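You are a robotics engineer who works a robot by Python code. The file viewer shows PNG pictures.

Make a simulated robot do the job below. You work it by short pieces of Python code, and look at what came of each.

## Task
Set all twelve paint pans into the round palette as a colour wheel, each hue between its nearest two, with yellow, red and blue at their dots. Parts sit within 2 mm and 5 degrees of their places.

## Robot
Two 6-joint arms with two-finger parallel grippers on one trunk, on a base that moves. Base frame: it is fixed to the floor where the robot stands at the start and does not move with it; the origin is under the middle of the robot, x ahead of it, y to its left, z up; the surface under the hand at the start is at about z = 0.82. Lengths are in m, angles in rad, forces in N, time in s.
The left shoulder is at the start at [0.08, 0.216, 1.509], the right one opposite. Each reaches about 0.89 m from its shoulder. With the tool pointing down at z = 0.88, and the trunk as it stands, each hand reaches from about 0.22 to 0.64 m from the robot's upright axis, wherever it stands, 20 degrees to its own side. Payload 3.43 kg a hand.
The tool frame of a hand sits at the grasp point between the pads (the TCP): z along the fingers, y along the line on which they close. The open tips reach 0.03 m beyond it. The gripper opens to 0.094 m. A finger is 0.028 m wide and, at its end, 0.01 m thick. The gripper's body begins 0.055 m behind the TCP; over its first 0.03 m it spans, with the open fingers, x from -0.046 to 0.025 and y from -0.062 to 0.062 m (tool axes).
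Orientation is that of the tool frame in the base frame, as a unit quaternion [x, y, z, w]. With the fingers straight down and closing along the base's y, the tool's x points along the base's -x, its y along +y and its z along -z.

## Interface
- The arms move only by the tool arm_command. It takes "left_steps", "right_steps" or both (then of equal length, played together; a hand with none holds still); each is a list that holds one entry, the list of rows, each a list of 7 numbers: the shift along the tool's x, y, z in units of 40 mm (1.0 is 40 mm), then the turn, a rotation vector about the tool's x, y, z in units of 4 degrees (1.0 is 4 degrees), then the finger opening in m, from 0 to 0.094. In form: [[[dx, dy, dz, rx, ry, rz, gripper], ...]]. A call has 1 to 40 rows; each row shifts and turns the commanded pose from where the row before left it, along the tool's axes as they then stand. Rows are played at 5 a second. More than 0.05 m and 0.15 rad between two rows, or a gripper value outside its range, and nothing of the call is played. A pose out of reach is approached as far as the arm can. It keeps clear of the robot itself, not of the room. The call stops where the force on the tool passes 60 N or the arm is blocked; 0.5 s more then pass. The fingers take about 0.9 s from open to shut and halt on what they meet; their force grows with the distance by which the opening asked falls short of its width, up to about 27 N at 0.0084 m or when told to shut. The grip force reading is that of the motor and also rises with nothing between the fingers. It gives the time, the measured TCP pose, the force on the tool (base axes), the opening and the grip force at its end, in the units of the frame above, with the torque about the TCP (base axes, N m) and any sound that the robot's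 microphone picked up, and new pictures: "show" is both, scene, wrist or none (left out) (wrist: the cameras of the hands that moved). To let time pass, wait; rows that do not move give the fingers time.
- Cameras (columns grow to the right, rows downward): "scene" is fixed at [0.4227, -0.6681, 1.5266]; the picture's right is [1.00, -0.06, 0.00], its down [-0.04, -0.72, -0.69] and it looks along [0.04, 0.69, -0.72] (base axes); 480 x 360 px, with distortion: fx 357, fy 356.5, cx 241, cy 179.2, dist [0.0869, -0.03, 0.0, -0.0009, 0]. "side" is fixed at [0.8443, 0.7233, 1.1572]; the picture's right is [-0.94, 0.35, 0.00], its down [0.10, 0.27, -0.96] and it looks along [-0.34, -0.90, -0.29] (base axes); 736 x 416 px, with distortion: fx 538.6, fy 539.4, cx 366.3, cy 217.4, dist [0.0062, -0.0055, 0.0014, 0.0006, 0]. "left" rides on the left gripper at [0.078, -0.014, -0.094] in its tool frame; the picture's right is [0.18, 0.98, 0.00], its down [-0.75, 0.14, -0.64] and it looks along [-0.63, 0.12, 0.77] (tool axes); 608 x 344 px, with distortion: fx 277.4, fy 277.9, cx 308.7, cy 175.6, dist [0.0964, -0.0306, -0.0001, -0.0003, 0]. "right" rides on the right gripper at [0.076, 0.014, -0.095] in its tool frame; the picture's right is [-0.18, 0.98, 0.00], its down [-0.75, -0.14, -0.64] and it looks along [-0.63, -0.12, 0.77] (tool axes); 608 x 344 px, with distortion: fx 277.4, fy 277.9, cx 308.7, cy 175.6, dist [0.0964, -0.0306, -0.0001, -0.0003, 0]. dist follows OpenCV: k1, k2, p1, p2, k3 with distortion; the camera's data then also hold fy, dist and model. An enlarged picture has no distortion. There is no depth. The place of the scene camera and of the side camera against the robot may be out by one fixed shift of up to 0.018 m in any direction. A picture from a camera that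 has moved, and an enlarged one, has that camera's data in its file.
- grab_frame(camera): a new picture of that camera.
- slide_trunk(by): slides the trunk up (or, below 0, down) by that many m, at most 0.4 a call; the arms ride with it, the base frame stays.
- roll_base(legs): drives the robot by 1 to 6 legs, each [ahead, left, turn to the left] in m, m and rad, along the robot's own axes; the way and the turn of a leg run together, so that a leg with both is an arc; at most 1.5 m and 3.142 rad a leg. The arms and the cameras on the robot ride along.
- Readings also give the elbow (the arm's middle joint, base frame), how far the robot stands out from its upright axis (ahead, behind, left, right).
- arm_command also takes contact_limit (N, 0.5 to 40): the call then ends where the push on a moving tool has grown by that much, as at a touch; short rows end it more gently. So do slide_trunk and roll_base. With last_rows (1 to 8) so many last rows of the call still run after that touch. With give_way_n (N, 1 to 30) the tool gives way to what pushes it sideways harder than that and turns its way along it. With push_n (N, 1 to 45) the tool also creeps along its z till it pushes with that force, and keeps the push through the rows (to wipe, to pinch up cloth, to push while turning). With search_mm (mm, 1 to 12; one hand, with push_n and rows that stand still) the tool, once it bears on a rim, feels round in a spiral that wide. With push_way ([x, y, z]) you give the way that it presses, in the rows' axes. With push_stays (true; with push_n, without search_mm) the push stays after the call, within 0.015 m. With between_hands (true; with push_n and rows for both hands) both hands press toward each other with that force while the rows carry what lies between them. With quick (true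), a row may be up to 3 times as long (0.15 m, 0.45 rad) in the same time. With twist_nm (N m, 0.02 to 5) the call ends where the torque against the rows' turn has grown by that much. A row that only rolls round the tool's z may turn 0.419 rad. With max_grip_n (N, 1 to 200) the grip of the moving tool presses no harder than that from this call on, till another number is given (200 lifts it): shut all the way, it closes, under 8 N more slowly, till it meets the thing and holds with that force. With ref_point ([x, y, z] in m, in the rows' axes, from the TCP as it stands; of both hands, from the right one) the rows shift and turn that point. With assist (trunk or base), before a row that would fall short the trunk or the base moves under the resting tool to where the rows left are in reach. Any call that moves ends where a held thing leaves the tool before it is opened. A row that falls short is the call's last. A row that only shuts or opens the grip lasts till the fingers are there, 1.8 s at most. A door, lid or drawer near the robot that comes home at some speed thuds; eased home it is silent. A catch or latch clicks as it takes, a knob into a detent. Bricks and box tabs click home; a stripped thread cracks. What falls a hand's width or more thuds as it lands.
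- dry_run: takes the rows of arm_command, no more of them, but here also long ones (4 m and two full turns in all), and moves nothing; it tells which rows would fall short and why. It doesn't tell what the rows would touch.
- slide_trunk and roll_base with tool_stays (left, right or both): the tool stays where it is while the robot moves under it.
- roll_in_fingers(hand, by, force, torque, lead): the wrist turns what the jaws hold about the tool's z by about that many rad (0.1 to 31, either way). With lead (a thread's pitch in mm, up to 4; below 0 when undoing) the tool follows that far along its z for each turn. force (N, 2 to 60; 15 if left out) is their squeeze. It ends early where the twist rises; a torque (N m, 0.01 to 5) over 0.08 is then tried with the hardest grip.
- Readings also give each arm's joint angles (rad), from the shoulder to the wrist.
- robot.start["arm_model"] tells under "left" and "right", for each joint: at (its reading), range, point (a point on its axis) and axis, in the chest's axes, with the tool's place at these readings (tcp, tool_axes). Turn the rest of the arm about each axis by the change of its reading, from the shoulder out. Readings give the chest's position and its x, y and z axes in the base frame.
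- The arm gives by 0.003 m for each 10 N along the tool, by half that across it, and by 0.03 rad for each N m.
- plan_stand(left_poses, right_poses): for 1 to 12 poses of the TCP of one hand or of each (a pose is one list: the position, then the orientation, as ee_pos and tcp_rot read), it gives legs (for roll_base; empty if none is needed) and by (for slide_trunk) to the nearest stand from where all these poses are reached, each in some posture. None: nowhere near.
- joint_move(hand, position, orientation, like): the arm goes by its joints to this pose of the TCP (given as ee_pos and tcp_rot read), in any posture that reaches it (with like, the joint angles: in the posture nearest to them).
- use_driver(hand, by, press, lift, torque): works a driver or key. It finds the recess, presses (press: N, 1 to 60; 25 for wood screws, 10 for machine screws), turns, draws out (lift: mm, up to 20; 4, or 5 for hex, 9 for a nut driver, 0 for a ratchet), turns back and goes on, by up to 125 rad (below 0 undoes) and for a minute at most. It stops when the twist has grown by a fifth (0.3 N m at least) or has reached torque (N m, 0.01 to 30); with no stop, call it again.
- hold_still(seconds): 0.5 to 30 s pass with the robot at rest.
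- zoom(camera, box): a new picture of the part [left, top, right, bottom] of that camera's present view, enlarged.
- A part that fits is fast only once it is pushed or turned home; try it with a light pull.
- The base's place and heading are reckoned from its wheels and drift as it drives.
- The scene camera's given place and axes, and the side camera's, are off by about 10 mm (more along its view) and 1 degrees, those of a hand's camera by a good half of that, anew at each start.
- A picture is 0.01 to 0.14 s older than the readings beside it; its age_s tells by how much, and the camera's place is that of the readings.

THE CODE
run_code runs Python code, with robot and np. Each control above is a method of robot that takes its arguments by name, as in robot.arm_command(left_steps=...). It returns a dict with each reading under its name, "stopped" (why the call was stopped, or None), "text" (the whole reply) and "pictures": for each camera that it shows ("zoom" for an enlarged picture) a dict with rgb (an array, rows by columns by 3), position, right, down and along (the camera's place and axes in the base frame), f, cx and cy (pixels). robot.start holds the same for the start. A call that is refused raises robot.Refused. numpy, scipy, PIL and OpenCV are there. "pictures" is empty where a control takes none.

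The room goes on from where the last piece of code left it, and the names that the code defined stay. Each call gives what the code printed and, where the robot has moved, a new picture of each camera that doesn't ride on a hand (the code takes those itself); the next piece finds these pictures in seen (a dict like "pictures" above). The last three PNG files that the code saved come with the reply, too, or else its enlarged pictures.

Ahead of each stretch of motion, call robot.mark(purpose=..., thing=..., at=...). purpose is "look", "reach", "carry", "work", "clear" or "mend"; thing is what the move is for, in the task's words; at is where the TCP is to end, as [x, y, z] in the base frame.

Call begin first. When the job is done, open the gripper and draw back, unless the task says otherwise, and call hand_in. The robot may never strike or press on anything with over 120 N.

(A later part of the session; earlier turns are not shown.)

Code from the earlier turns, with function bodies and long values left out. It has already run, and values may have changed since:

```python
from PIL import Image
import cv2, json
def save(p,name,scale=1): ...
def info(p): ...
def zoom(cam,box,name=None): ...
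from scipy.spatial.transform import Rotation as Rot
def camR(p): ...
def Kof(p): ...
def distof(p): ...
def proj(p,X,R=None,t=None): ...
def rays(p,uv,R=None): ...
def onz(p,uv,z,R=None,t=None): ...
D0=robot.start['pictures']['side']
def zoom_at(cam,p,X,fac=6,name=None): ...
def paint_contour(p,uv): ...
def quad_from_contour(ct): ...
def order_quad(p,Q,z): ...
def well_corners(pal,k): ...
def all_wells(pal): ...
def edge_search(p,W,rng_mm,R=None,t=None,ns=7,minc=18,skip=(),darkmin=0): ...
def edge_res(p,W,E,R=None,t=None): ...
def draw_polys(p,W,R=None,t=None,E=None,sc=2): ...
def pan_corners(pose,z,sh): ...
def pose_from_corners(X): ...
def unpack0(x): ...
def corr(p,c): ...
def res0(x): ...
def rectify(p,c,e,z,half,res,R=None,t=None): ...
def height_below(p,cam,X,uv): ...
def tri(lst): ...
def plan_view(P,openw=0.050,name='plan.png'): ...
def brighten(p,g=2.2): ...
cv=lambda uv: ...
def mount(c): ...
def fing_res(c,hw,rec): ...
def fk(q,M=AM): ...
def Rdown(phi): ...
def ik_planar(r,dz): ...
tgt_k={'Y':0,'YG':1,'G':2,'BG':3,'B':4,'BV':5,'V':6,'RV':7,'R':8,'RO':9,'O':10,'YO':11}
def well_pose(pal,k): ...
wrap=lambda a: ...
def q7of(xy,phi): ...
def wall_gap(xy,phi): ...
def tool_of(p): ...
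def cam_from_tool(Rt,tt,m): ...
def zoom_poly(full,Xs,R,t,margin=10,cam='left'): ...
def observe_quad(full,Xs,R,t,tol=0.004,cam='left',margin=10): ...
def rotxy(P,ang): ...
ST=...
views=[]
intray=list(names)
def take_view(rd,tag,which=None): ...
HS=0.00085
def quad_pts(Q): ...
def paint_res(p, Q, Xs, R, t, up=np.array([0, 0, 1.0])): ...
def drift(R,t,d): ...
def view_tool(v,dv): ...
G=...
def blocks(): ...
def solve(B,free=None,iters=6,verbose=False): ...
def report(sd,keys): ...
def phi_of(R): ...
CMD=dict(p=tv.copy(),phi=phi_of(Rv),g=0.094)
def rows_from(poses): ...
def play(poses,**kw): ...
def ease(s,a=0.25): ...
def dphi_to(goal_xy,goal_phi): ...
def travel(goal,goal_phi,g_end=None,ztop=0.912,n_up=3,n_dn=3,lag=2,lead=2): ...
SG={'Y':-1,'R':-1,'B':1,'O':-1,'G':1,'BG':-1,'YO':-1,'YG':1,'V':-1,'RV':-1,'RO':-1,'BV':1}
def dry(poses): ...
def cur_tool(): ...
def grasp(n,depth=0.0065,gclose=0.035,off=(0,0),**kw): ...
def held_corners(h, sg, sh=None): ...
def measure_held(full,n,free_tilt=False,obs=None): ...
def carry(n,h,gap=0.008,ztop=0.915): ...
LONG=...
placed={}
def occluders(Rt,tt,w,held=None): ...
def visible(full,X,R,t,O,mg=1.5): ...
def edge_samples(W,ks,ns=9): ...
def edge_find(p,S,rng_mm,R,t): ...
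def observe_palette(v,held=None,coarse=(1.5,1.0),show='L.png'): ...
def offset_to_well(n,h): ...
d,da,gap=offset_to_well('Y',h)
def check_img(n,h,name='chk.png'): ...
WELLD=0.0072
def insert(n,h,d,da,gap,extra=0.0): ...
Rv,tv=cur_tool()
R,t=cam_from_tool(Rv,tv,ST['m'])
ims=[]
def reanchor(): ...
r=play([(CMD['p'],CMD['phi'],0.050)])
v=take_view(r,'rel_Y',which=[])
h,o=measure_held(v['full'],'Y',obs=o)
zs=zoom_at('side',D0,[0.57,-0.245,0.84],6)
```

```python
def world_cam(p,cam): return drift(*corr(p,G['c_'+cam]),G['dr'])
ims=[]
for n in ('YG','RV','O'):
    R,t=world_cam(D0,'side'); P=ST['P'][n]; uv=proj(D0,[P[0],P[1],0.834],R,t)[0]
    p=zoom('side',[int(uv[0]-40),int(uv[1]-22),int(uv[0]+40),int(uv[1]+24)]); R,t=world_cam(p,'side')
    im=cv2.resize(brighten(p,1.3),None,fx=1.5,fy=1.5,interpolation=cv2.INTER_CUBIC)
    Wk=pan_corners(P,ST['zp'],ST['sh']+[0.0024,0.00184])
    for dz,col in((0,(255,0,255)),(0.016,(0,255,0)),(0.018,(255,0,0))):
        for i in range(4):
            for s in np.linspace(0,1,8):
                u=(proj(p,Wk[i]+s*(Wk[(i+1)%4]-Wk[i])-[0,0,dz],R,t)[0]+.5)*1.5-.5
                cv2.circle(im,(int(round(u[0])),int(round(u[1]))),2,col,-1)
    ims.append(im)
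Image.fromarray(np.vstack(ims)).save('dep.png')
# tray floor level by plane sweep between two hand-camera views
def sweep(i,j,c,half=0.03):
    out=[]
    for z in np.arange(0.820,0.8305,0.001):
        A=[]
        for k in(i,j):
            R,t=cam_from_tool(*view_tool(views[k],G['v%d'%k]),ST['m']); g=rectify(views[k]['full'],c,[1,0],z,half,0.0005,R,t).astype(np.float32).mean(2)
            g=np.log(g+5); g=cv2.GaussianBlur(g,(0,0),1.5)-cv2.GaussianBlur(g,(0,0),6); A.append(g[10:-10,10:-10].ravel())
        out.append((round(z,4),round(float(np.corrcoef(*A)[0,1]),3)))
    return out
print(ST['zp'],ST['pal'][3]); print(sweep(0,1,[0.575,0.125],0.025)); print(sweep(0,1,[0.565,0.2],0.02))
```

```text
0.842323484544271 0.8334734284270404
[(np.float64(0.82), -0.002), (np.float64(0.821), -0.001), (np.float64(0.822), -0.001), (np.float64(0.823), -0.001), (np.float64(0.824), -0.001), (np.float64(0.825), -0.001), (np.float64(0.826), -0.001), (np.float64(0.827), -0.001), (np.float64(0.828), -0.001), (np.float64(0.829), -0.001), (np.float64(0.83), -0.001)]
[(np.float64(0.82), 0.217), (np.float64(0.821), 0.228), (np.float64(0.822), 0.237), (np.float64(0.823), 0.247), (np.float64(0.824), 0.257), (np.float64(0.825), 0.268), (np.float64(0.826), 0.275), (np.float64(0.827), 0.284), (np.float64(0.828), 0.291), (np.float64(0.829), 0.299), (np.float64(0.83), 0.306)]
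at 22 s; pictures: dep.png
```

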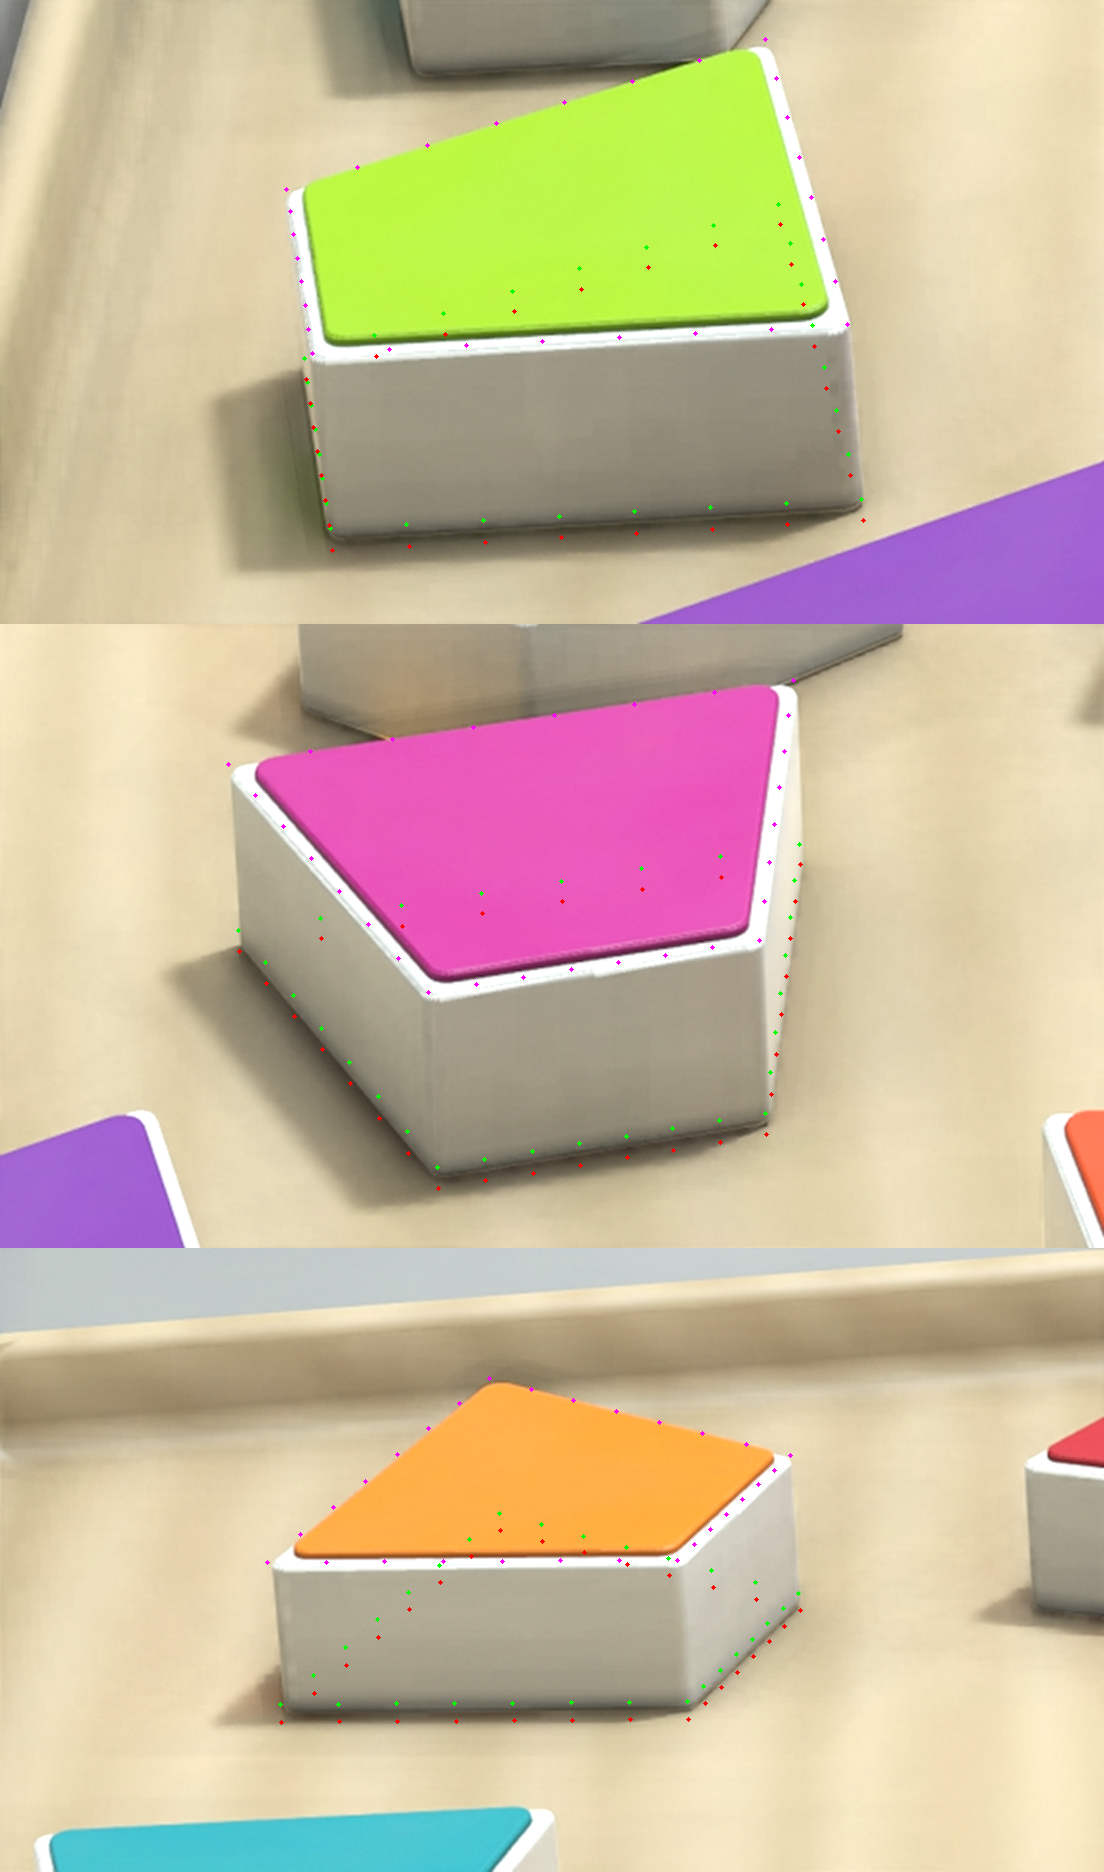

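```python
def fkworld(rd):
    p,R=fk(rd['left_joint angles']); hd=-0.884; Rz=Rot.from_rotvec([0,0,hd]).as_matrix(); return Rz@p+[0,0,1.3986],Rz@R
for i,vv in enumerate(views):
    Rv,tv=view_tool(vv,G['v%d'%i]); p,R=fkworld(vv['rd'])
    print(vv['tag'],'BA',(tv*1e3).round(2),(Rv[:2,2]*1e3).round(1),np.degrees(phi_of(Rv)).round(2),'| fk',(p*1e3).round(1),(R[:2,2]*1e3).round(1),vv['rd']['left_joint angles'])
PANH=0.0173; WELLD=0.0067
G['zs']=np.array([ST['pal'][3]+0.0106])
def note_seated(n,v=None,o=None):
    G['S_'+n]=well_pose(ST['pal'],tgt_k[n]).copy(); placed[n]=v is not None
    if v is not None: v['seated'][n]=o
note_seated('Y',v,o)
def to_hover(n,gopen=0.052,hov=0.018,ztop=0.905,release=False,**kw):
    P=ST['P'][n]; pre=[]
    goal=[P[0],P[1],ST['zp']+0.03+hov]
    if release:
        pre=[(CMD['p'].copy(),CMD['phi'],0.048)]; g0=CMD['g']; CMD['g']=0.048
    poses=pre+travel(goal,P[2]+SG[n]*np.pi/2,gopen,ztop=ztop,n_up=3,n_dn=3,lag=2,lead=1)
    assert len(poses)<=40
    dry(poses)
    robot.mark(purpose='reach',thing=LONG[n]+' paint pan',at=[float(P[0]),float(P[1]),float(ST['zp']+0.023)])
    r=play(poses,**kw)
    v=take_view(r,'hover_'+n); save(v['full'],'L.png',2)
    rms,sd=solve(blocks()); print('seen',list(v['pans']),'rms',round(rms,3)); report(sd,['m','zp','v%d'%(len(views)-1),'P_'+n])
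    Rv,tv=cur_tool(); print('BA tool - cmd mm',((tv-CMD['p'])*1e3).round(2),'tilt',(Rv[:2,2]*1e3).round(1))
    return r,v
r,v=to_hover('R')
```

```text
afterturn BA [ 579.77  209.76 1035.38] [ 1. -3.] 179.2 | fk [579.8 210.8 925.8] [-0.1 -2.1] [1.243, 0.119, 0.0, 1.845, 0.002, -1.965, -0.372]
lowered BA [581.31 210.65 926.78] [ 1.9 -1.6] 179.22 | fk [580.1 211.3 926.2] [ 0.2 -0. ] [1.243, 0.12, 0.0, 1.845, 0.0, -1.965, -0.37]
hover_Y BA [599.44  47.14 890.75] [-2.6 -3.7] 123.89 | fk [598.9  47.  890.7] [-2.  -2.8] [0.812, 0.086, 0.0, 1.773, 0.003, -1.861, -0.904]
grasp_Y BA [599.97  47.07 863.91] [-2.4 -4.4] 124.0 | fk [599.8  46.9 864. ] [-4.1 -4.7] [0.813, 0.08, 0.0, 1.696, 0.005, -1.78, -0.904]
over_Y BA [ 563.43 -268.9   880.23] [-3.8 -0.3] -95.31 | fk [ 563.1 -268.6  879.8] [-1.8 -2.3] [0.103, 0.377, 0.0, 1.339, 0.003, -1.716, 2.262]
in_Y BA [ 564.21 -266.78  866.52] [ 3.3 -4.4] -95.07 | fk [ 564.3 -266.3  866.9] [ 3.2 -7.2] [0.108, 0.37, 0.0, 1.309, 0.003, -1.672, 2.26]
rel_Y BA [ 564.57 -265.43  865.8 ] [2.6 4.5] -95.1 | fk [ 563.9 -265.6  866.2] [2.4 2. ] [0.106, 0.372, 0.0, 1.304, -0.003, -1.676, 2.262]
dry: 13 every row is in reach
t 25.5 stop None pos [0.6717, 0.0105, 0.8906] dcmd(mm) [-2.9  1.   0.3] dphi -0.11 tilt [ 0.001 -0.003] F [0.1, -0.2, -1.0] w 0.0523 gf 0.0 q7 150
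["left joints allow a turn about the tool's z of: [5.585, -0.349]"]
seen ['YO', 'R'] rms 0.356
m [-8.04  3.25 -2.83  0.26 -6.53 -4.17] +- [0.28 0.16 0.5  0.5  0.58 1.03]
zp [842.28] +- [0.45]
v7 [-0.07 -0.14  0.23 -0.03 -0.89 -0.07] +- [0.3  0.24 0.21 0.85 0.93 0.8 ]
P_R [674.7    9.55 913.06] +- [0.2  0.22 1.71]
BA tool - cmd mm [-2.45  1.23  0.47] tilt [-0.7 -1.9]
at 25 s; pictures: scene, side, L.png
```

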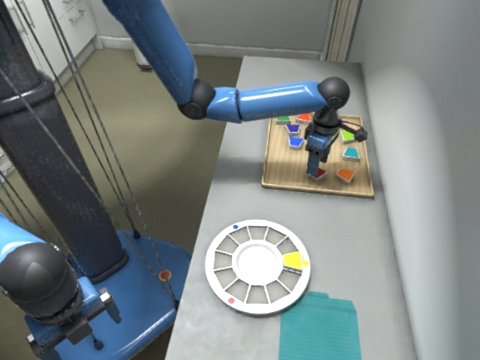

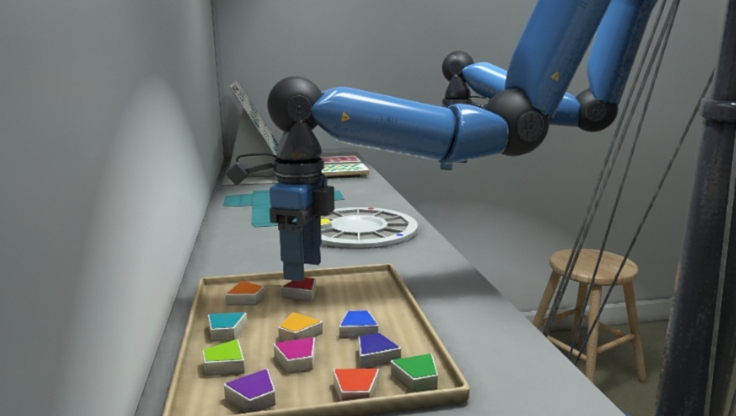

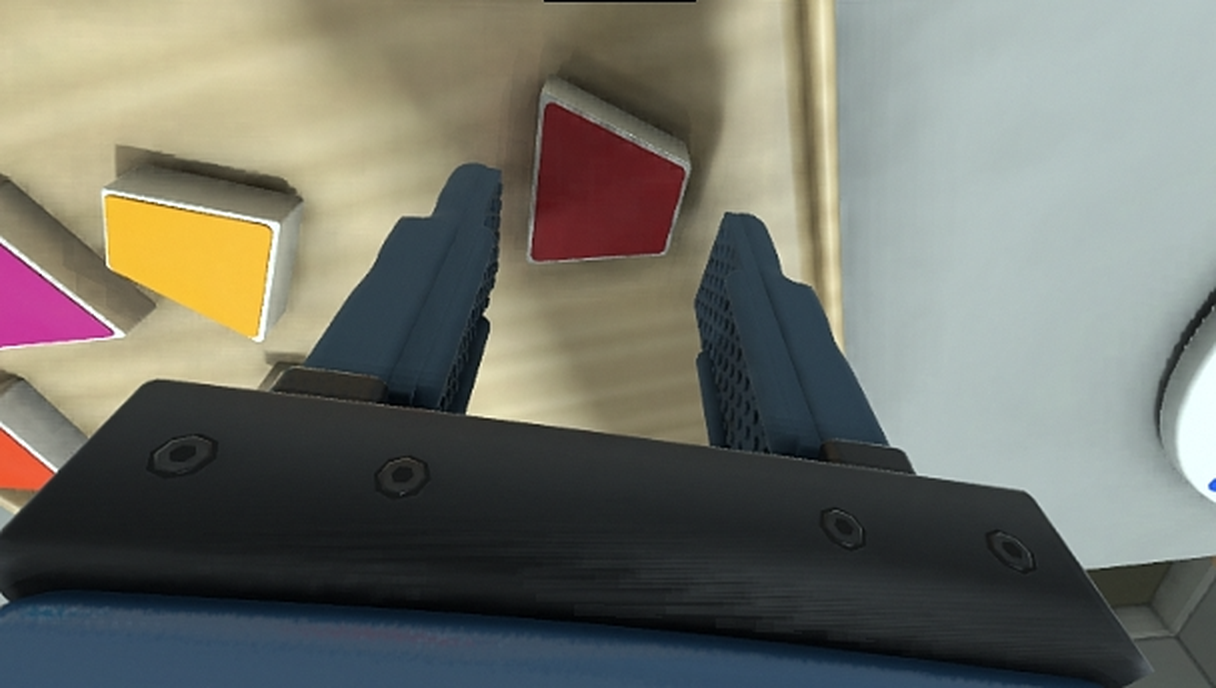

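```python
def reanchor_p():
    Rv,tv=cur_tool(); CMD['p']=tv.copy()
def pick(n,**kw):
    reanchor_p()
    r=grasp(n,**kw)
    full=robot.grab_frame(camera='left')['pictures']['left']
    h,o=measure_held(full,n)
    assert r['stopped'] is None and 0.0392<r['left_grip_width']<0.0415 and r['left_finger_force']>10 and h is not None
    intray.remove(n); return h
def over(n,h,gap=0.006,coarse=(3,2,1.5,1.0),**kw):
    r=carry(n,h,gap=gap,**kw)
    v=take_view(r,'over_'+n,which=[]); h,o=measure_held(v['full'],n); dv=observe_palette(v,(n,h),coarse=coarse)
    G['v%d'%(len(views)-1)]=dv.copy()
    rms,sd=solve(blocks()); print('rms',round(rms,3)); report(sd,['pal','v%d'%(len(views)-1)])
    h,o=measure_held(v['full'],n,obs=o); d,da,gap=offset_to_well(n,h)
    Rv,tv=cur_tool(); print('BA tool - cmd mm',((tv-CMD['p'])*1e3).round(2),'tilt',(Rv[:2,2]*1e3).round(1),r['left_joint angles'])
    return h,d,da,gap
h=pick('R',depth=0.007)
h,d,da,gap=over('R',h)
```

```text
grasp corr mm [  2.53  -1.12 -25.52] deg 0.21
t 27.6 stop None pos [0.6765, 0.0105, 0.8655] dcmd(mm) [1.8 0.9 0.2] dphi 0.19 tilt [ 0.001 -0.003] F [-0.1, -0.2, 1.3] w 0.0405 gf 15.3 q7 151
["left joints allow a turn about the tool's z of: [5.585, -0.349]"]
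held R xyz mm [-0.95 -0.17 22.91] yaw,tilt deg [-0.12  0.03 -0.03] res 1.14
dry: 33 every row is in reach
t 34.5 stop None pos [0.4416, -0.3255, 0.8801] dcmd(mm) [ 2.3 -1.4  0.4] dphi 0.47 tilt [0. 0.] F [0.4, -1.1, -0.6] w 0.0402 gf 15.5 q7 26
["left joints allow a turn about the tool's z of: [3.316, -2.443]"]
Traceback (most recent call last):
  File "code30", line 13, in over
    v=take_view(r,'over_'+n,which=[]); h,o=measure_held(v['full'],n); dv=observe_palette(v,(n,h),coarse=coarse)
                                                                         ~~~~~~~~~~~~~~~^^^^^^^^^^^^^^^^^^^^^^^
  File "code23", line 54, in observe_palette
    if visible(full,X,R,t,occluders(Rt,tt,w,held)[:2+(held is not None)],0).all():
                          ~~~~~~~~~^^^^^^^^^^^^^^
  File "code23", line 9, in occluders
    n,h=held; X,Rp=held_corners(h,SG[n],ST['sh']+[0.0045,0.0035]); O.append(np.vstack([X+Rp[:,2]*0.0015,X-Rp[:,2]*0.017])@Rt.T+tt)
                   ~~~~~~~~~~~~^^^^^^^^^^^^^^^^^^^^^^^^^^^^^^^^^^
  File "code21", line 6, in held_corners
    R=Rot.from_rotvec([h[4],h[5],h[3]]).as_matrix()@B
                       ~^^^
TypeError: 'NoneType' object is not subscriptable
at 35 s; pictures: scene, side, 165_zoom.png, 169_zoom.png
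```

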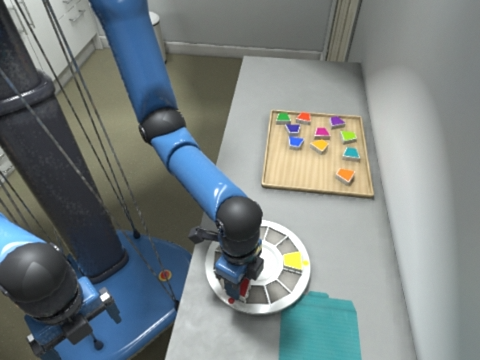

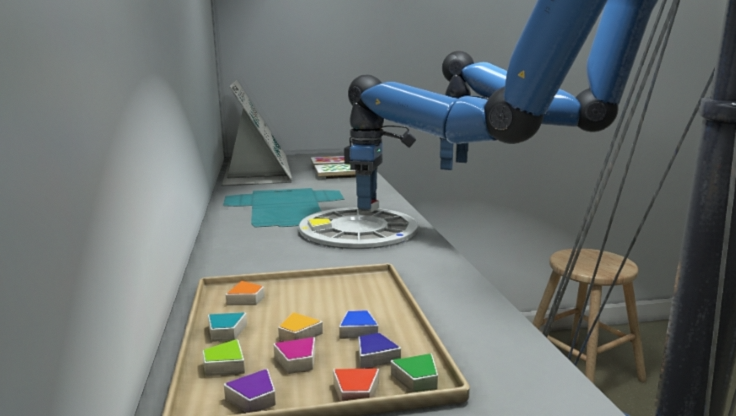

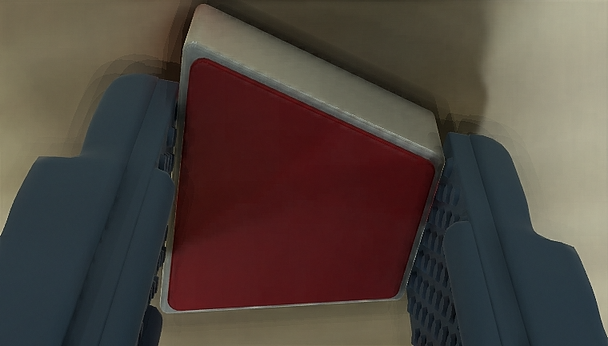

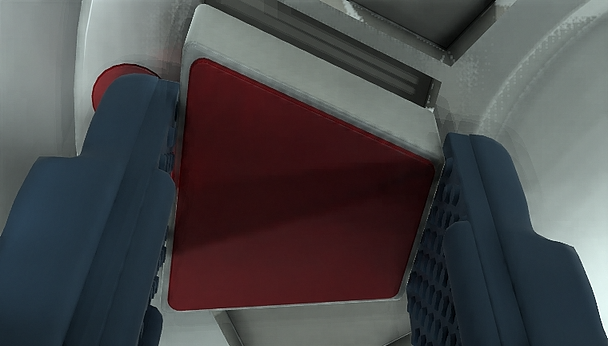

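```python
def measure_held2(full,n,h0):
    R,t=mount(ST['m']); X,Rp=held_corners(h0,SG[n]); p=zoom_poly(full,X,R,t,14)
    Xl,_=held_corners(h0,SG[n],ST['sh']+[0.0016,0.0014]); U=proj(p,np.vstack([Xl,Xl+Rp[:,2]*HS]),R,t)
    m=np.zeros(np.asarray(p['rgb']).shape[:2],np.uint8); cv2.fillConvexPoly(m,cv2.convexHull(np.round(U).astype(np.int32)),1)
    pp=dict(p); im=np.asarray(p['rgb']).copy(); im[m==0]=128; pp['rgb']=im
    ct,c=paint_contour(pp,proj(p,X.mean(0),R,t)[0]); Q,res=quad_from_contour(ct) if ct is not None else (None,None)
    if Q is None or res>0.8: print('held: no fit',res); return h0,None
    U=proj(p,X,R,t); Q=Q[[int(np.argmin(np.linalg.norm(Q-u,axis=1))) for u in U]]
    return measure_held(full,n,obs=(p,Q))
def analyse_over(v,n,h,coarse=(3,2,1.5,1.0),show='L.png'):
    h,o=measure_held2(v['full'],n,h); dv=observe_palette(v,(n,h),coarse=coarse,show=show)
    G['v%d'%(len(views)-1)]=dv.copy()
    rms,sd=solve(blocks()); print('rms',round(rms,3)); report(sd,['pal','v%d'%(len(views)-1)])
    if o is not None: h,o=measure_held(v['full'],n,obs=o)
    d,da,gap=offset_to_well(n,h)
    Rv,tv=cur_tool(); print('BA tool - cmd mm',((tv-CMD['p'])*1e3).round(2),'tilt',(Rv[:2,2]*1e3).round(1),v['rd']['left_joint angles'])
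    return h,d,da,gap
def over(n,h,gap=0.006,coarse=(3,2,1.5,1.0),**kw):
    r=carry(n,h,gap=gap,**kw)
    v=take_view(r,'over_'+n,which=[])
    return analyse_over(v,n,h,coarse)
h,d,da,gap=analyse_over(views[-1],'R',h)
```

```text
held: no fit 0.8105159841936154
well edges 163 of 166 rms 0.11 seated seen [] dv [ 0.15 -0.33 -0.72  5.66  8.37 -1.25]
rms 0.384
pal [ 485.6  -259.93  -89.87  833.41   58.1   100.14    1.52] +- [0.21 0.22 0.86 0.37 0.06 0.11 0.01]
v8 [-0.   -0.01 -0.64  2.97  4.71 -1.14] +- [0.28 0.3  0.18 0.63 0.64 0.51]
to well mm [-1.53  1.57] (tool [2.15 0.41] ) deg -0.2 gap 6.16 pan tilt mrad [3.1 1.6]
BA tool - cmd mm [ 1.7  -1.39  0.12] tilt [-3.2 -0.9] [-0.176, 0.29, 0.0, 1.468, 0.002, -1.756, 0.452]
at 35 s; pictures: L.png
```

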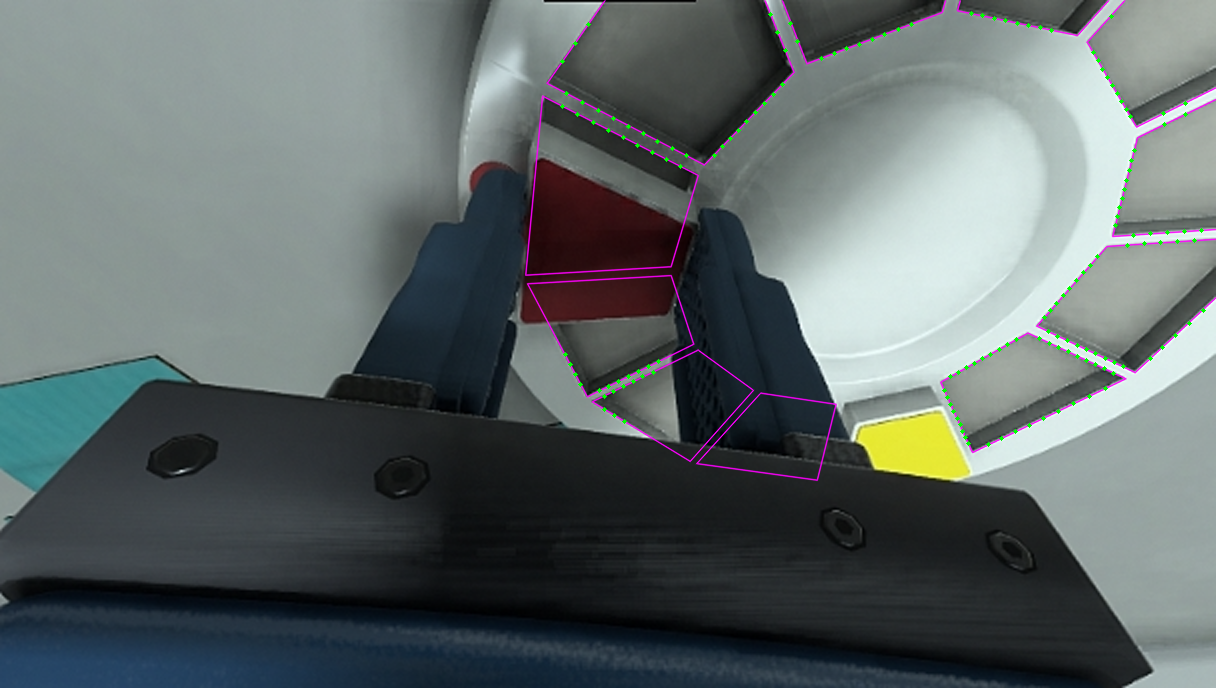

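```python
SV=np.array([0.0006]*3+[0.004,0.004,0.002])
rms,sd=solve(blocks()); print(rms); report(sd,['m','zp','zs','sh','pal','v8'])
d,da,gap=offset_to_well('R',h)
def nudge(n,h,d,da,gap,to=0.0018):
    p0=CMD['p'].copy();ph0=CMD['phi'];g=CMD['g']; T=gap-to
    r=play([(p0+[d[0]*s,d[1]*s,-T*z],ph0+da*s,g) for s,z in[(0.7,0.35),(1,0.75),(1,1)]])
    v=take_view(r,'near_'+n,which=[])
    return analyse_over(v,n,h,(1.5,1.0))
h,d,da,gap=nudge('R',h,d,da,gap)
check_img('R',h)
```

```text
0.30744747292030455
m [-8.52  3.37 -2.7   0.55 -4.1  -3.34] +- [0.31 0.24 0.52 1.32 1.44 1.15]
zp [842.17] +- [0.5]
zs [844.12] +- [0.55]
sh [38.17 25.  ] +- [0.05 0.04]
pal [ 485.61 -259.8   -90.73  833.36   58.09  100.11    1.52] +- [0.3  0.32 1.09 0.5  0.08 0.13 0.01]
v8 [-0.02  0.11 -0.58  4.39  6.11 -1.24] +- [0.39 0.43 0.25 1.47 1.5  0.83]
to well mm [-1.48  1.58] (tool [2.12 0.45] ) deg -0.25 gap 6.27 pan tilt mrad [4.5 0.2]
t 35.4 stop None pos [0.4406, -0.3244, 0.8741] dcmd(mm) [ 2.8 -1.9 -1.1] dphi -0.01 tilt [-0.003 -0.001] F [0.3, 0.6, -1.3] w 0.0402 gf 15.9 q7 25
["left joints allow a turn about the tool's z of: [3.316, -2.443]"]
held: no fit 0.812608009654191
well edges 152 of 156 rms 0.09 seated seen [] dv [-0.45  0.56  0.52  3.52  4.63 -1.61]
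rms 0.3
pal [ 485.67 -259.95  -90.3   833.46   58.09  100.12    1.52] +- [0.27 0.27 1.02 0.47 0.07 0.12 0.01]
v9 [-0.29  0.35  0.42  3.11  4.06 -1.32] +- [0.33 0.35 0.23 1.41 1.43 0.79]
to well mm [-0.61 -0.01] (tool [ 0.49 -0.36] ) deg 0.26 gap 1.64 pan tilt mrad [4.3 0.6]
BA tool - cmd mm [ 2.37 -1.42  0.13] tilt [-4.4  0.1] [-0.176, 0.284, 0.0, 1.461, 0.002, -1.744, 0.443]
at 35 s; pictures: scene, side, L.png, chk.png
```

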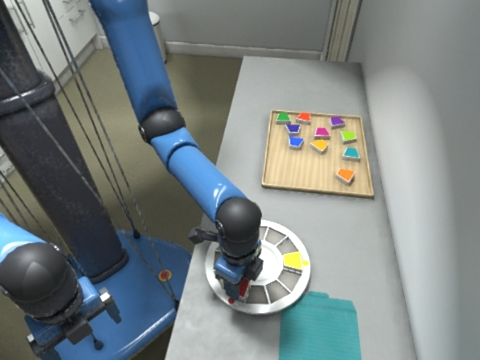

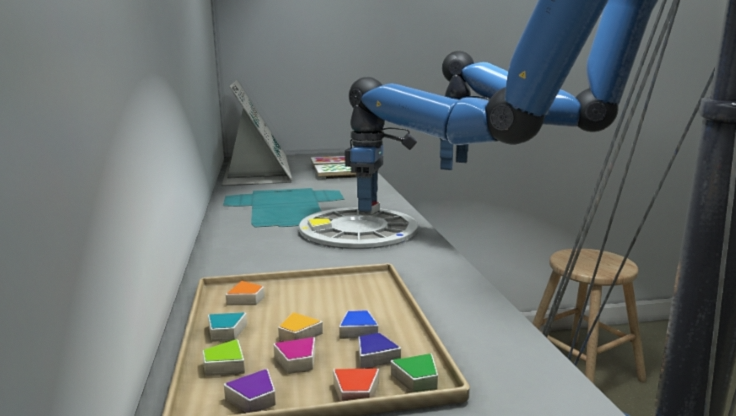

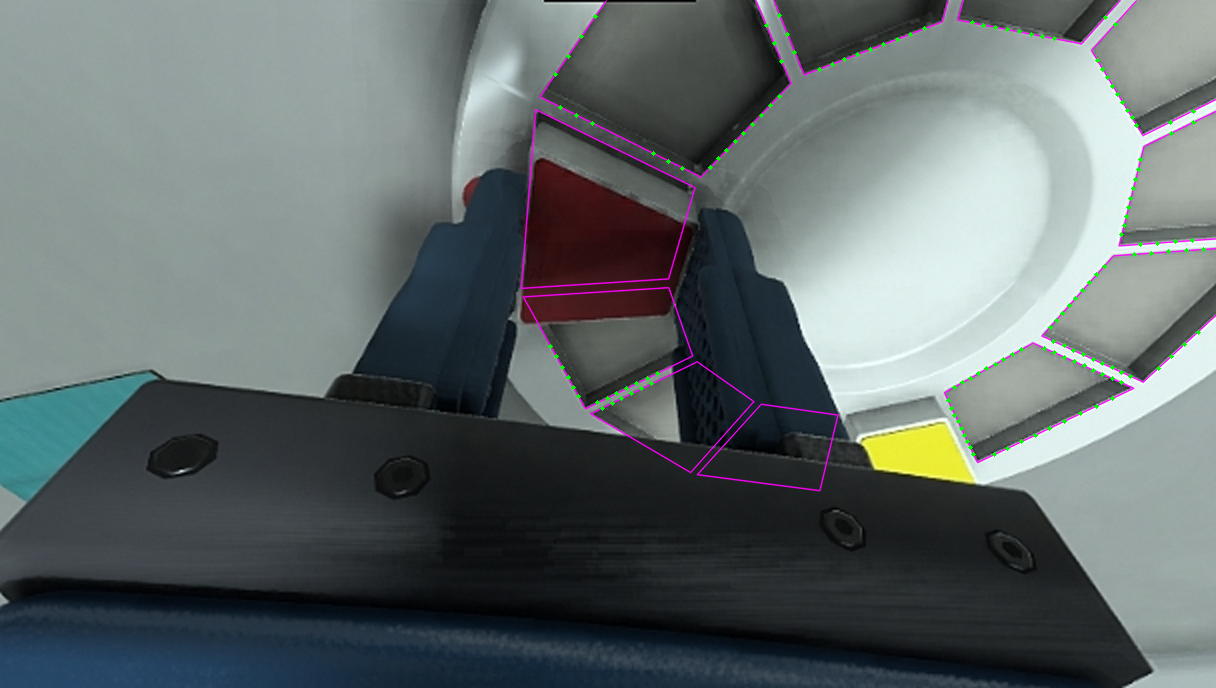

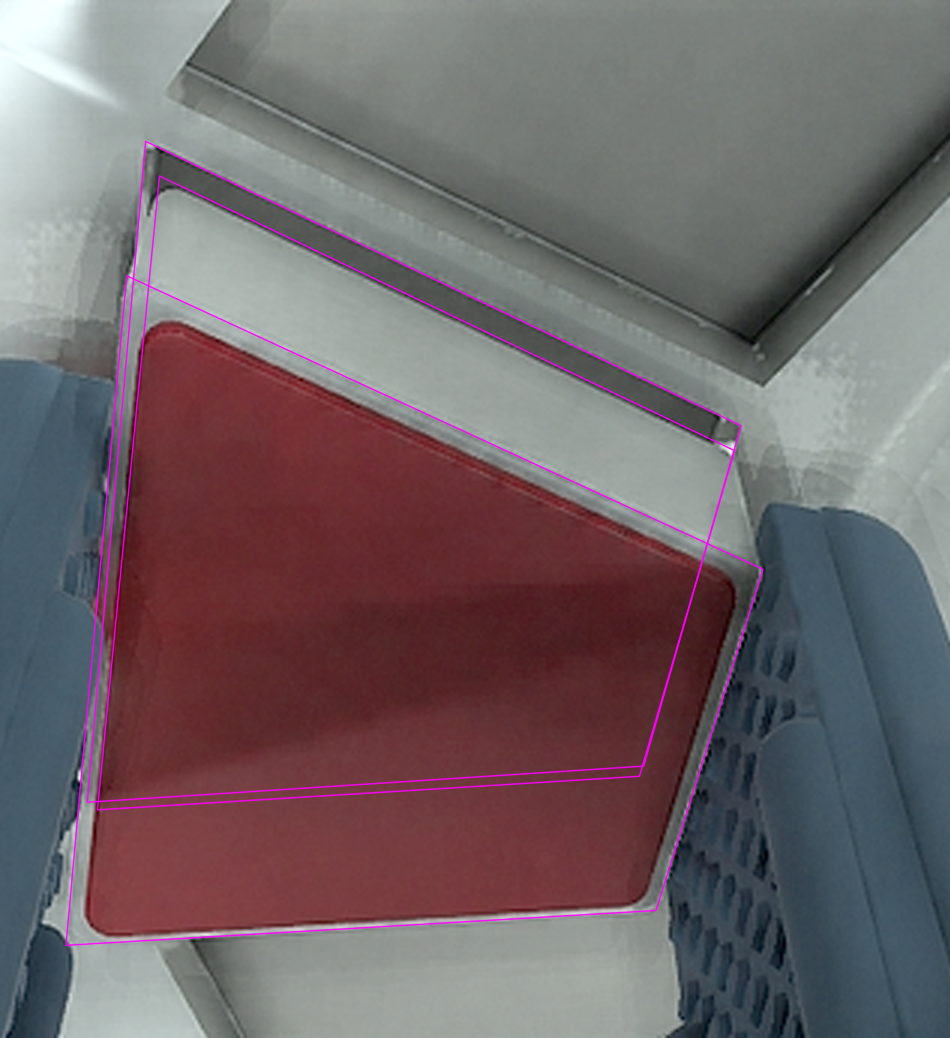

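```python
HOBS={}
def measure_held2(full,n,h0):
    R,t=mount(ST['m']); X,Rp=held_corners(h0,SG[n]); p=zoom_poly(full,X,R,t,14)
    Xl,_=held_corners(h0,SG[n],ST['sh']+[0.0016,0.0014]); U=proj(p,np.vstack([Xl,Xl+Rp[:,2]*HS]),R,t)
    m=np.zeros(np.asarray(p['rgb']).shape[:2],np.uint8); cv2.fillConvexPoly(m,cv2.convexHull(np.round(U).astype(np.int32)),1)
    pp=dict(p); im=np.asarray(p['rgb']).copy(); im[m==0]=128; pp['rgb']=im
    ct,c=paint_contour(pp,proj(p,X.mean(0),R,t)[0]); Q,res=quad_from_contour(ct) if ct is not None else (None,None)
    if Q is None or res>1.0:
        print('held: no fit, earlier outline used',res); return measure_held(full,n,obs=HOBS[n])
    U=proj(p,X,R,t); Q=Q[[int(np.argmin(np.linalg.norm(Q-u,axis=1))) for u in U]]
    HOBS[n]=(p,Q)
    return measure_held(full,n,obs=(p,Q))
def pick(n,**kw):
    reanchor_p()
    r=grasp(n,**kw)
    full=robot.grab_frame(camera='left')['pictures']['left']
    h,o=measure_held(full,n)
    if h is None: h,o=measure_held2(full,n,np.array([0,0,0.03-kw.get('depth',0.007),0,0,0]))
    HOBS[n]=o
    assert r['stopped'] is None and 0.0392<r['left_grip_width']<0.0415 and r['left_finger_force']>10 and h is not None
    intray.remove(n); return h
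h,o=measure_held2(views[-1]['full'],'R',h); d,da,gap=offset_to_well('R',h)
def seat(n,h,d,da,gap,extra=0.0003,k=1.0):
    p0=CMD['p'].copy();ph0=CMD['phi'];g=CMD['g']; T=gap+WELLD+extra
    zs=[0.3*gap,gap,gap+0.0025,gap+0.005,T]
    r=play([(p0+[k*d[0],k*d[1],-z],ph0+da*0.7,g) for z in zs],contact_limit=6)
    v=take_view(r,'in_'+n,which=[])
    h,d,da,gap=analyse_over(v,n,h,(1.5,1.0))
    return r,h,d,da,gap
r,h,d,da,gap=seat('R',h,d,da,gap)
```

```text
held R xyz mm [-1.23 -0.12 23.41] yaw,tilt deg [-0.18 -0.02 -0.05] res 0.45
to well mm [-0.88  0.11] (tool [ 0.78 -0.42] ) deg 0.19 gap 1.15 pan tilt mrad [3.4 0.2]
t 36.7 stop None pos [0.4394, -0.3245, 0.8678] dcmd(mm) [ 2.4 -2.1  0.8] dphi 0.11 tilt [-0.003 -0.001] F [-1.4, 0.4, 0.6] w 0.0402 gf 15.6 q7 26
["left joints allow a turn about the tool's z of: [3.316, -2.443]"]
held R xyz mm [-1.22 -0.12 23.4 ] yaw,tilt deg [-0.19 -0.02 -0.08] res 0.57
well edges 141 of 151 rms 0.08 seated seen [] dv [ 0.23  0.3   0.14  3.83  3.96 -1.8 ]
rms 0.294
pal [ 485.63 -260.    -90.22  833.47   58.1   100.14    1.52] +- [0.25 0.24 0.98 0.45 0.07 0.12 0.01]
v10 [ 0.19  0.23  0.11  3.45  3.42 -1.59] +- [0.29 0.3  0.22 1.35 1.37 0.75]
held R xyz mm [-1.21 -0.12 23.37] yaw,tilt deg [-0.18 -0.02 -0.08] res 0.55
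to well mm [0.01 0.41] (tool [0.23 0.34] ) deg 0.12 gap -6.04 pan tilt mrad [ 4.2 -1.2]
BA tool - cmd mm [ 2.37 -1.98  1.07] tilt [-5.5  1.7] [-0.178, 0.284, 0.0, 1.436, 0.003, -1.723, 0.447]
at 37 s; pictures: scene, side, L.png
```

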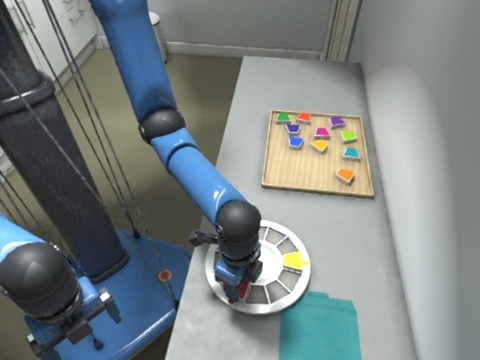

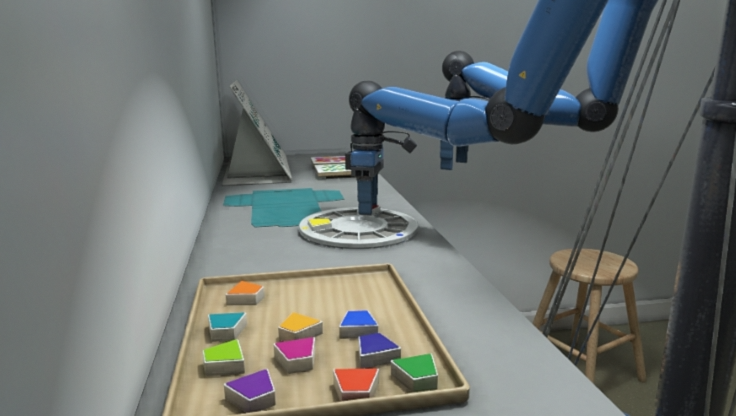

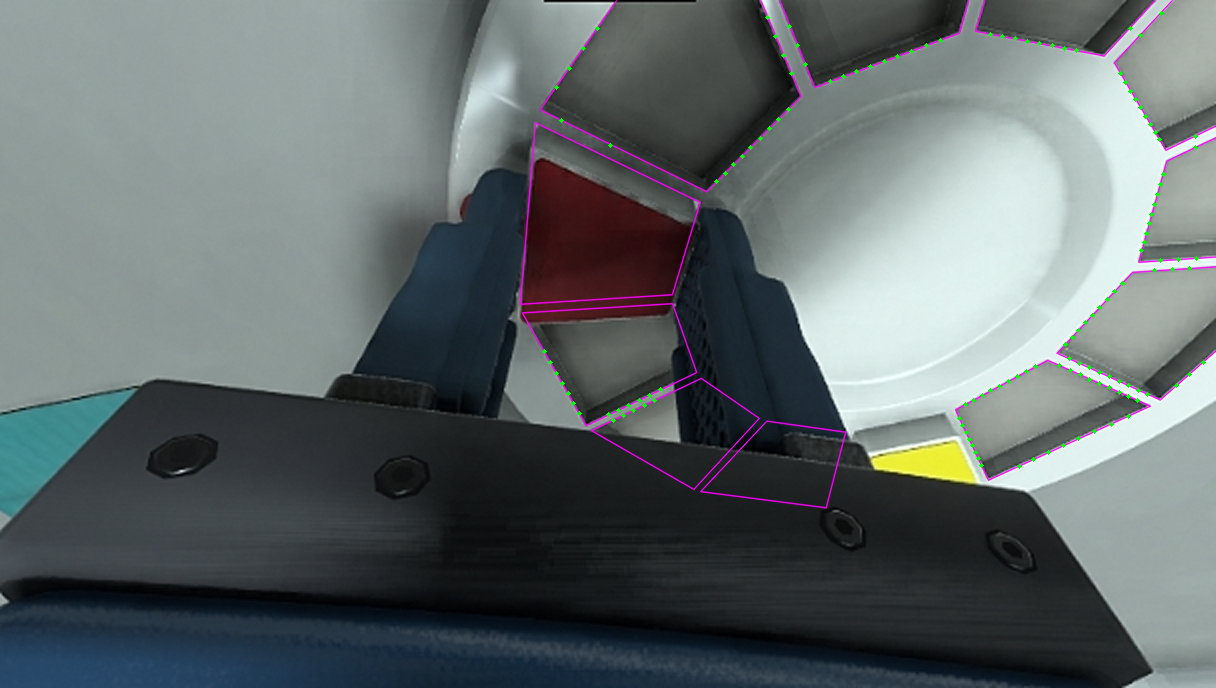

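```python
def release(n,h):
    reanchor_p()
    robot.mark(purpose='clear',thing=LONG[n]+' paint pan',at=[float(x) for x in CMD['p']])
    r=play([(CMD['p'].copy(),CMD['phi'],0.049)])
    v=take_view(r,'rel_'+n,which=[])
    h1,o=measure_held(v['full'],n)
    if h1 is None: h1,o=measure_held2(v['full'],n,h)
    dv=observe_palette(v,(n,h1),coarse=(2,1.5,1.0),show=None); G['v%d'%(len(views)-1)]=dv.copy()
    rms,sd=solve(blocks()); h1,o=measure_held(v['full'],n,True,o); d,da,gap=offset_to_well(n,h1)
    assert gap<-0.0058 and np.linalg.norm(d)<0.0012
    note_seated(n,v,o); reanchor_p()
release('R',h)
r,v=to_hover('B',gopen=0.050)
```

```text
t 37.7 stop None pos [0.4398, -0.3248, 0.8675] dcmd(mm) [ 0.5 -0.4 -0.6] dphi 0.11 tilt [-0.003 -0.001] F [-0.6, 0.1, -1.0] w 0.0493 gf 0.2 q7 26
["left joints allow a turn about the tool's z of: [3.316, -2.443]"]
held R xyz mm [-0.6  -0.14 23.71] yaw,tilt deg [-0.25 -0.02 -0.1 ] res 0.81
well edges 140 of 144 rms 0.07 seated seen [] dv [ 0.13  0.21 -0.09  3.23  4.02 -1.62]
held R xyz mm [-0.66 -0.14 23.82] yaw,tilt deg [-0.3  -0.24 -0.37] res 0.48
to well mm [0.04 0.44] (tool [0.23 0.38] ) deg -0.02 gap -7.01 pan tilt mrad [-1.9 -0.7]
dry: 20 every row is in reach
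t 42.2 stop None pos [0.6336, 0.1449, 0.8893] dcmd(mm) [-3.2  2.4 -1. ] dphi 0.26 tilt [-0.002  0.   ] F [-0.2, -0.2, -0.7] w 0.0493 gf 0.1 q7 -28
["left joints allow a turn about the tool's z of: [2.443, -3.491]"]
seen ['RO', 'B'] rms 0.293
m [-8.66  3.39 -2.95  0.75 -2.43 -3.56] +- [0.25 0.2  0.44 1.1  1.2  0.97]
zp [842.23] +- [0.44]
v12 [ 0.94  0.81  0.09 -2.33  0.27  1.27] +- [0.3  0.29 0.25 1.64 2.31 0.98]
P_B [ 636.54  142.33 1252.86] +- [0.29 0.28 1.62]
BA tool - cmd mm [-2.19  2.43 -0.5 ] tilt [ 0.5 -2.4]
at 42 s; pictures: scene, side, L.png
```

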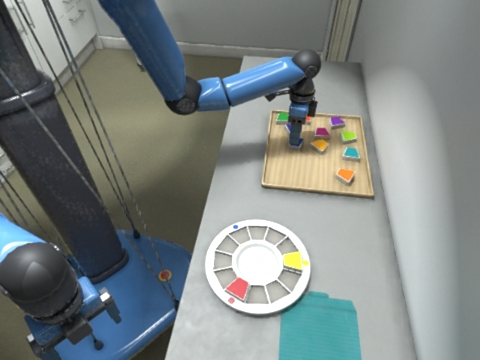

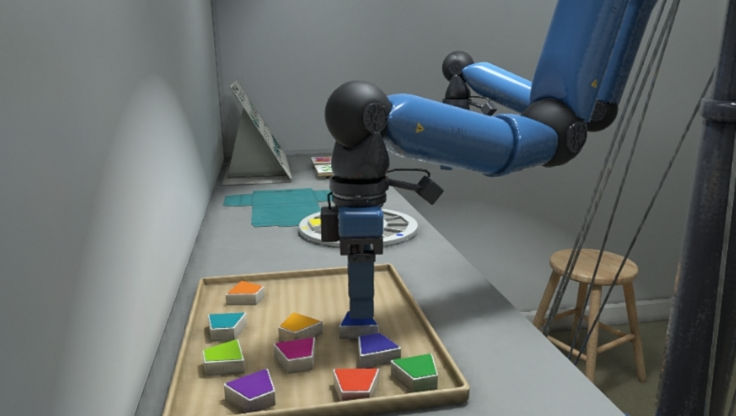

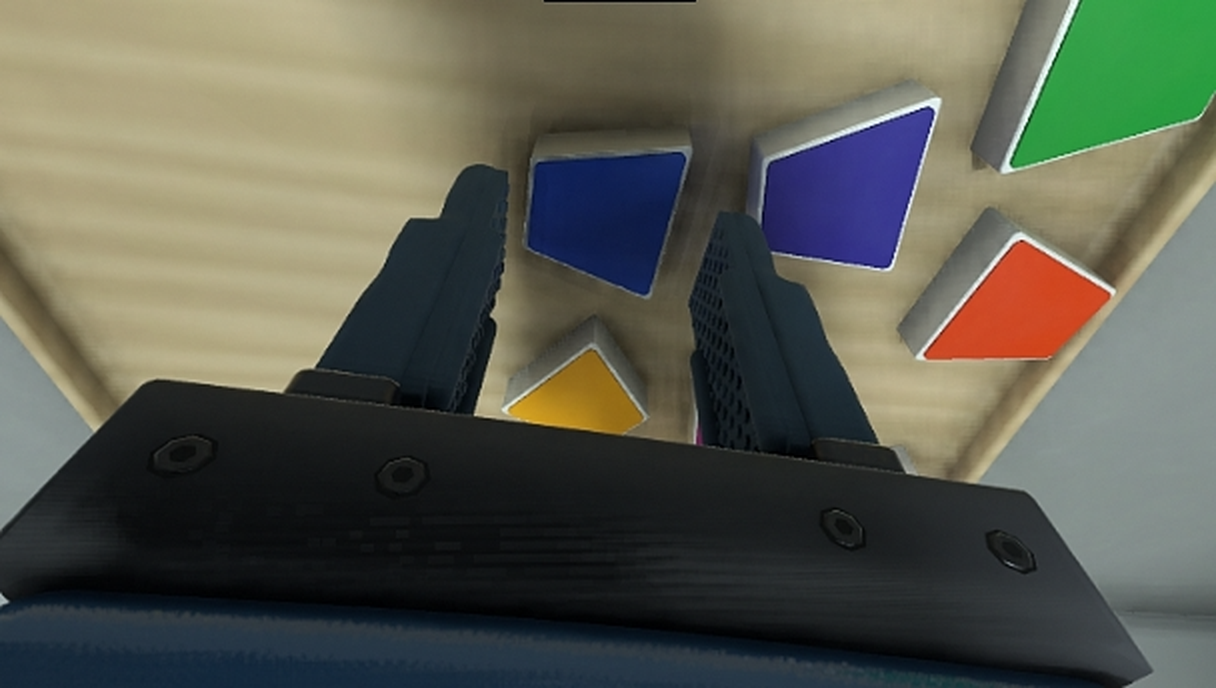

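```python
CMD['phi']+=0.0055
def poly_gap(A,B):
    best=-1
    for P_,Q_ in((A,B),(B,A)):
        c=P_.mean(0)
        for i in range(len(P_)):
            e=P_[(i+1)%len(P_)]-P_[i]; nn=np.array([e[1],-e[0]])/np.linalg.norm(e)
            if nn@(P_[i]-c)<0: nn=-nn
            best=max(best,((Q_-P_[i])@nn).min())
    return best
def finger_polys(n,w,off=(0,0),th=0.0105):
    P=ST['P'][n]; R=Rdown(P[2]+SG[n]*np.pi/2)[:2,:2]
    return [P[:2]+(np.array([[-.014,s*w/2],[.014,s*w/2],[.014,s*(w/2+th)],[-.014,s*(w/2+th)]])+off)@R.T for s in(1,-1)]
def clearance(n,w,off=(0,0)):
    o={}
    for m in intray:
        if m==n: continue
        B=pan_corners(ST['P'][m],0,ST['sh']+[0.0024,0.00184])[:,:2]; g=min(poly_gap(F,B) for F in finger_polys(n,w,off))
        if g<0.012: o[m]=round(g*1e3,1)
    return o
print(clearance('B',0.0493))
assert min(clearance('B',0.0493).values())>2.5
h=pick('B',depth=0.007)
h,d,da,gap=over('B',h)
```

```text
{'BV': np.float64(6.4)}
grasp corr mm [  1.95  -2.57 -24.58] deg -0.15
t 44.3 stop None pos [0.6355, 0.1433, 0.8646] dcmd(mm) [-1.   0.9 -0.6] dphi 0.10 tilt [-0.002  0.   ] F [-0.3, -0.2, 0.0] w 0.0402 gf 16.0 q7 -27
["left joints allow a turn about the tool's z of: [2.443, -3.491]"]
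held B xyz mm [-1.38e+00 -2.00e-02  2.31e+01] yaw,tilt deg [-0.04  0.01  0.96] res 3.84
dry: 17 every row is in reach
t 48.2 stop None pos [0.4513, -0.1873, 0.879] dcmd(mm) [ 0.2  1.5 -0.8] dphi 0.01 tilt [0. 0.] F [-1.0, -0.2, 0.0] w 0.0402 gf 16.4 q7 73
["left joints allow a turn about the tool's z of: [4.189, -1.571]"]
held B xyz mm [-1.19 -0.14 21.93] yaw,tilt deg [-0.16 -0.01 -0.01] res 0.77
well edges 83 of 86 rms 0.1 seated seen [] dv [-0.7  -0.96  1.23  3.48  1.56 -1.62]
rms 0.294
pal [ 485.64 -259.96  -89.98  833.44   58.06  100.08    1.51] +- [0.22 0.21 0.91 0.42 0.06 0.11 0.01]
v13 [-0.6  -0.81  1.05  2.86  1.22 -1.64] +- [0.22 0.23 0.22 1.38 1.54 0.72]
held B xyz mm [-1.13 -0.15 21.83] yaw,tilt deg [-0.15 -0.02 -0.01] res 0.78
to well mm [ 0.48 -0.25] (tool [-0.33 -0.43] ) deg 0.01 gap 6.97 pan tilt mrad [ 0.3 -3.7]
BA tool - cmd mm [-0.26  0.41 -0.28] tilt [-0.4  3.3] [0.038, -0.005, 0.0, 1.841, 0.0, -1.836, 1.279]
at 48 s; pictures: scene, side, L.png
```

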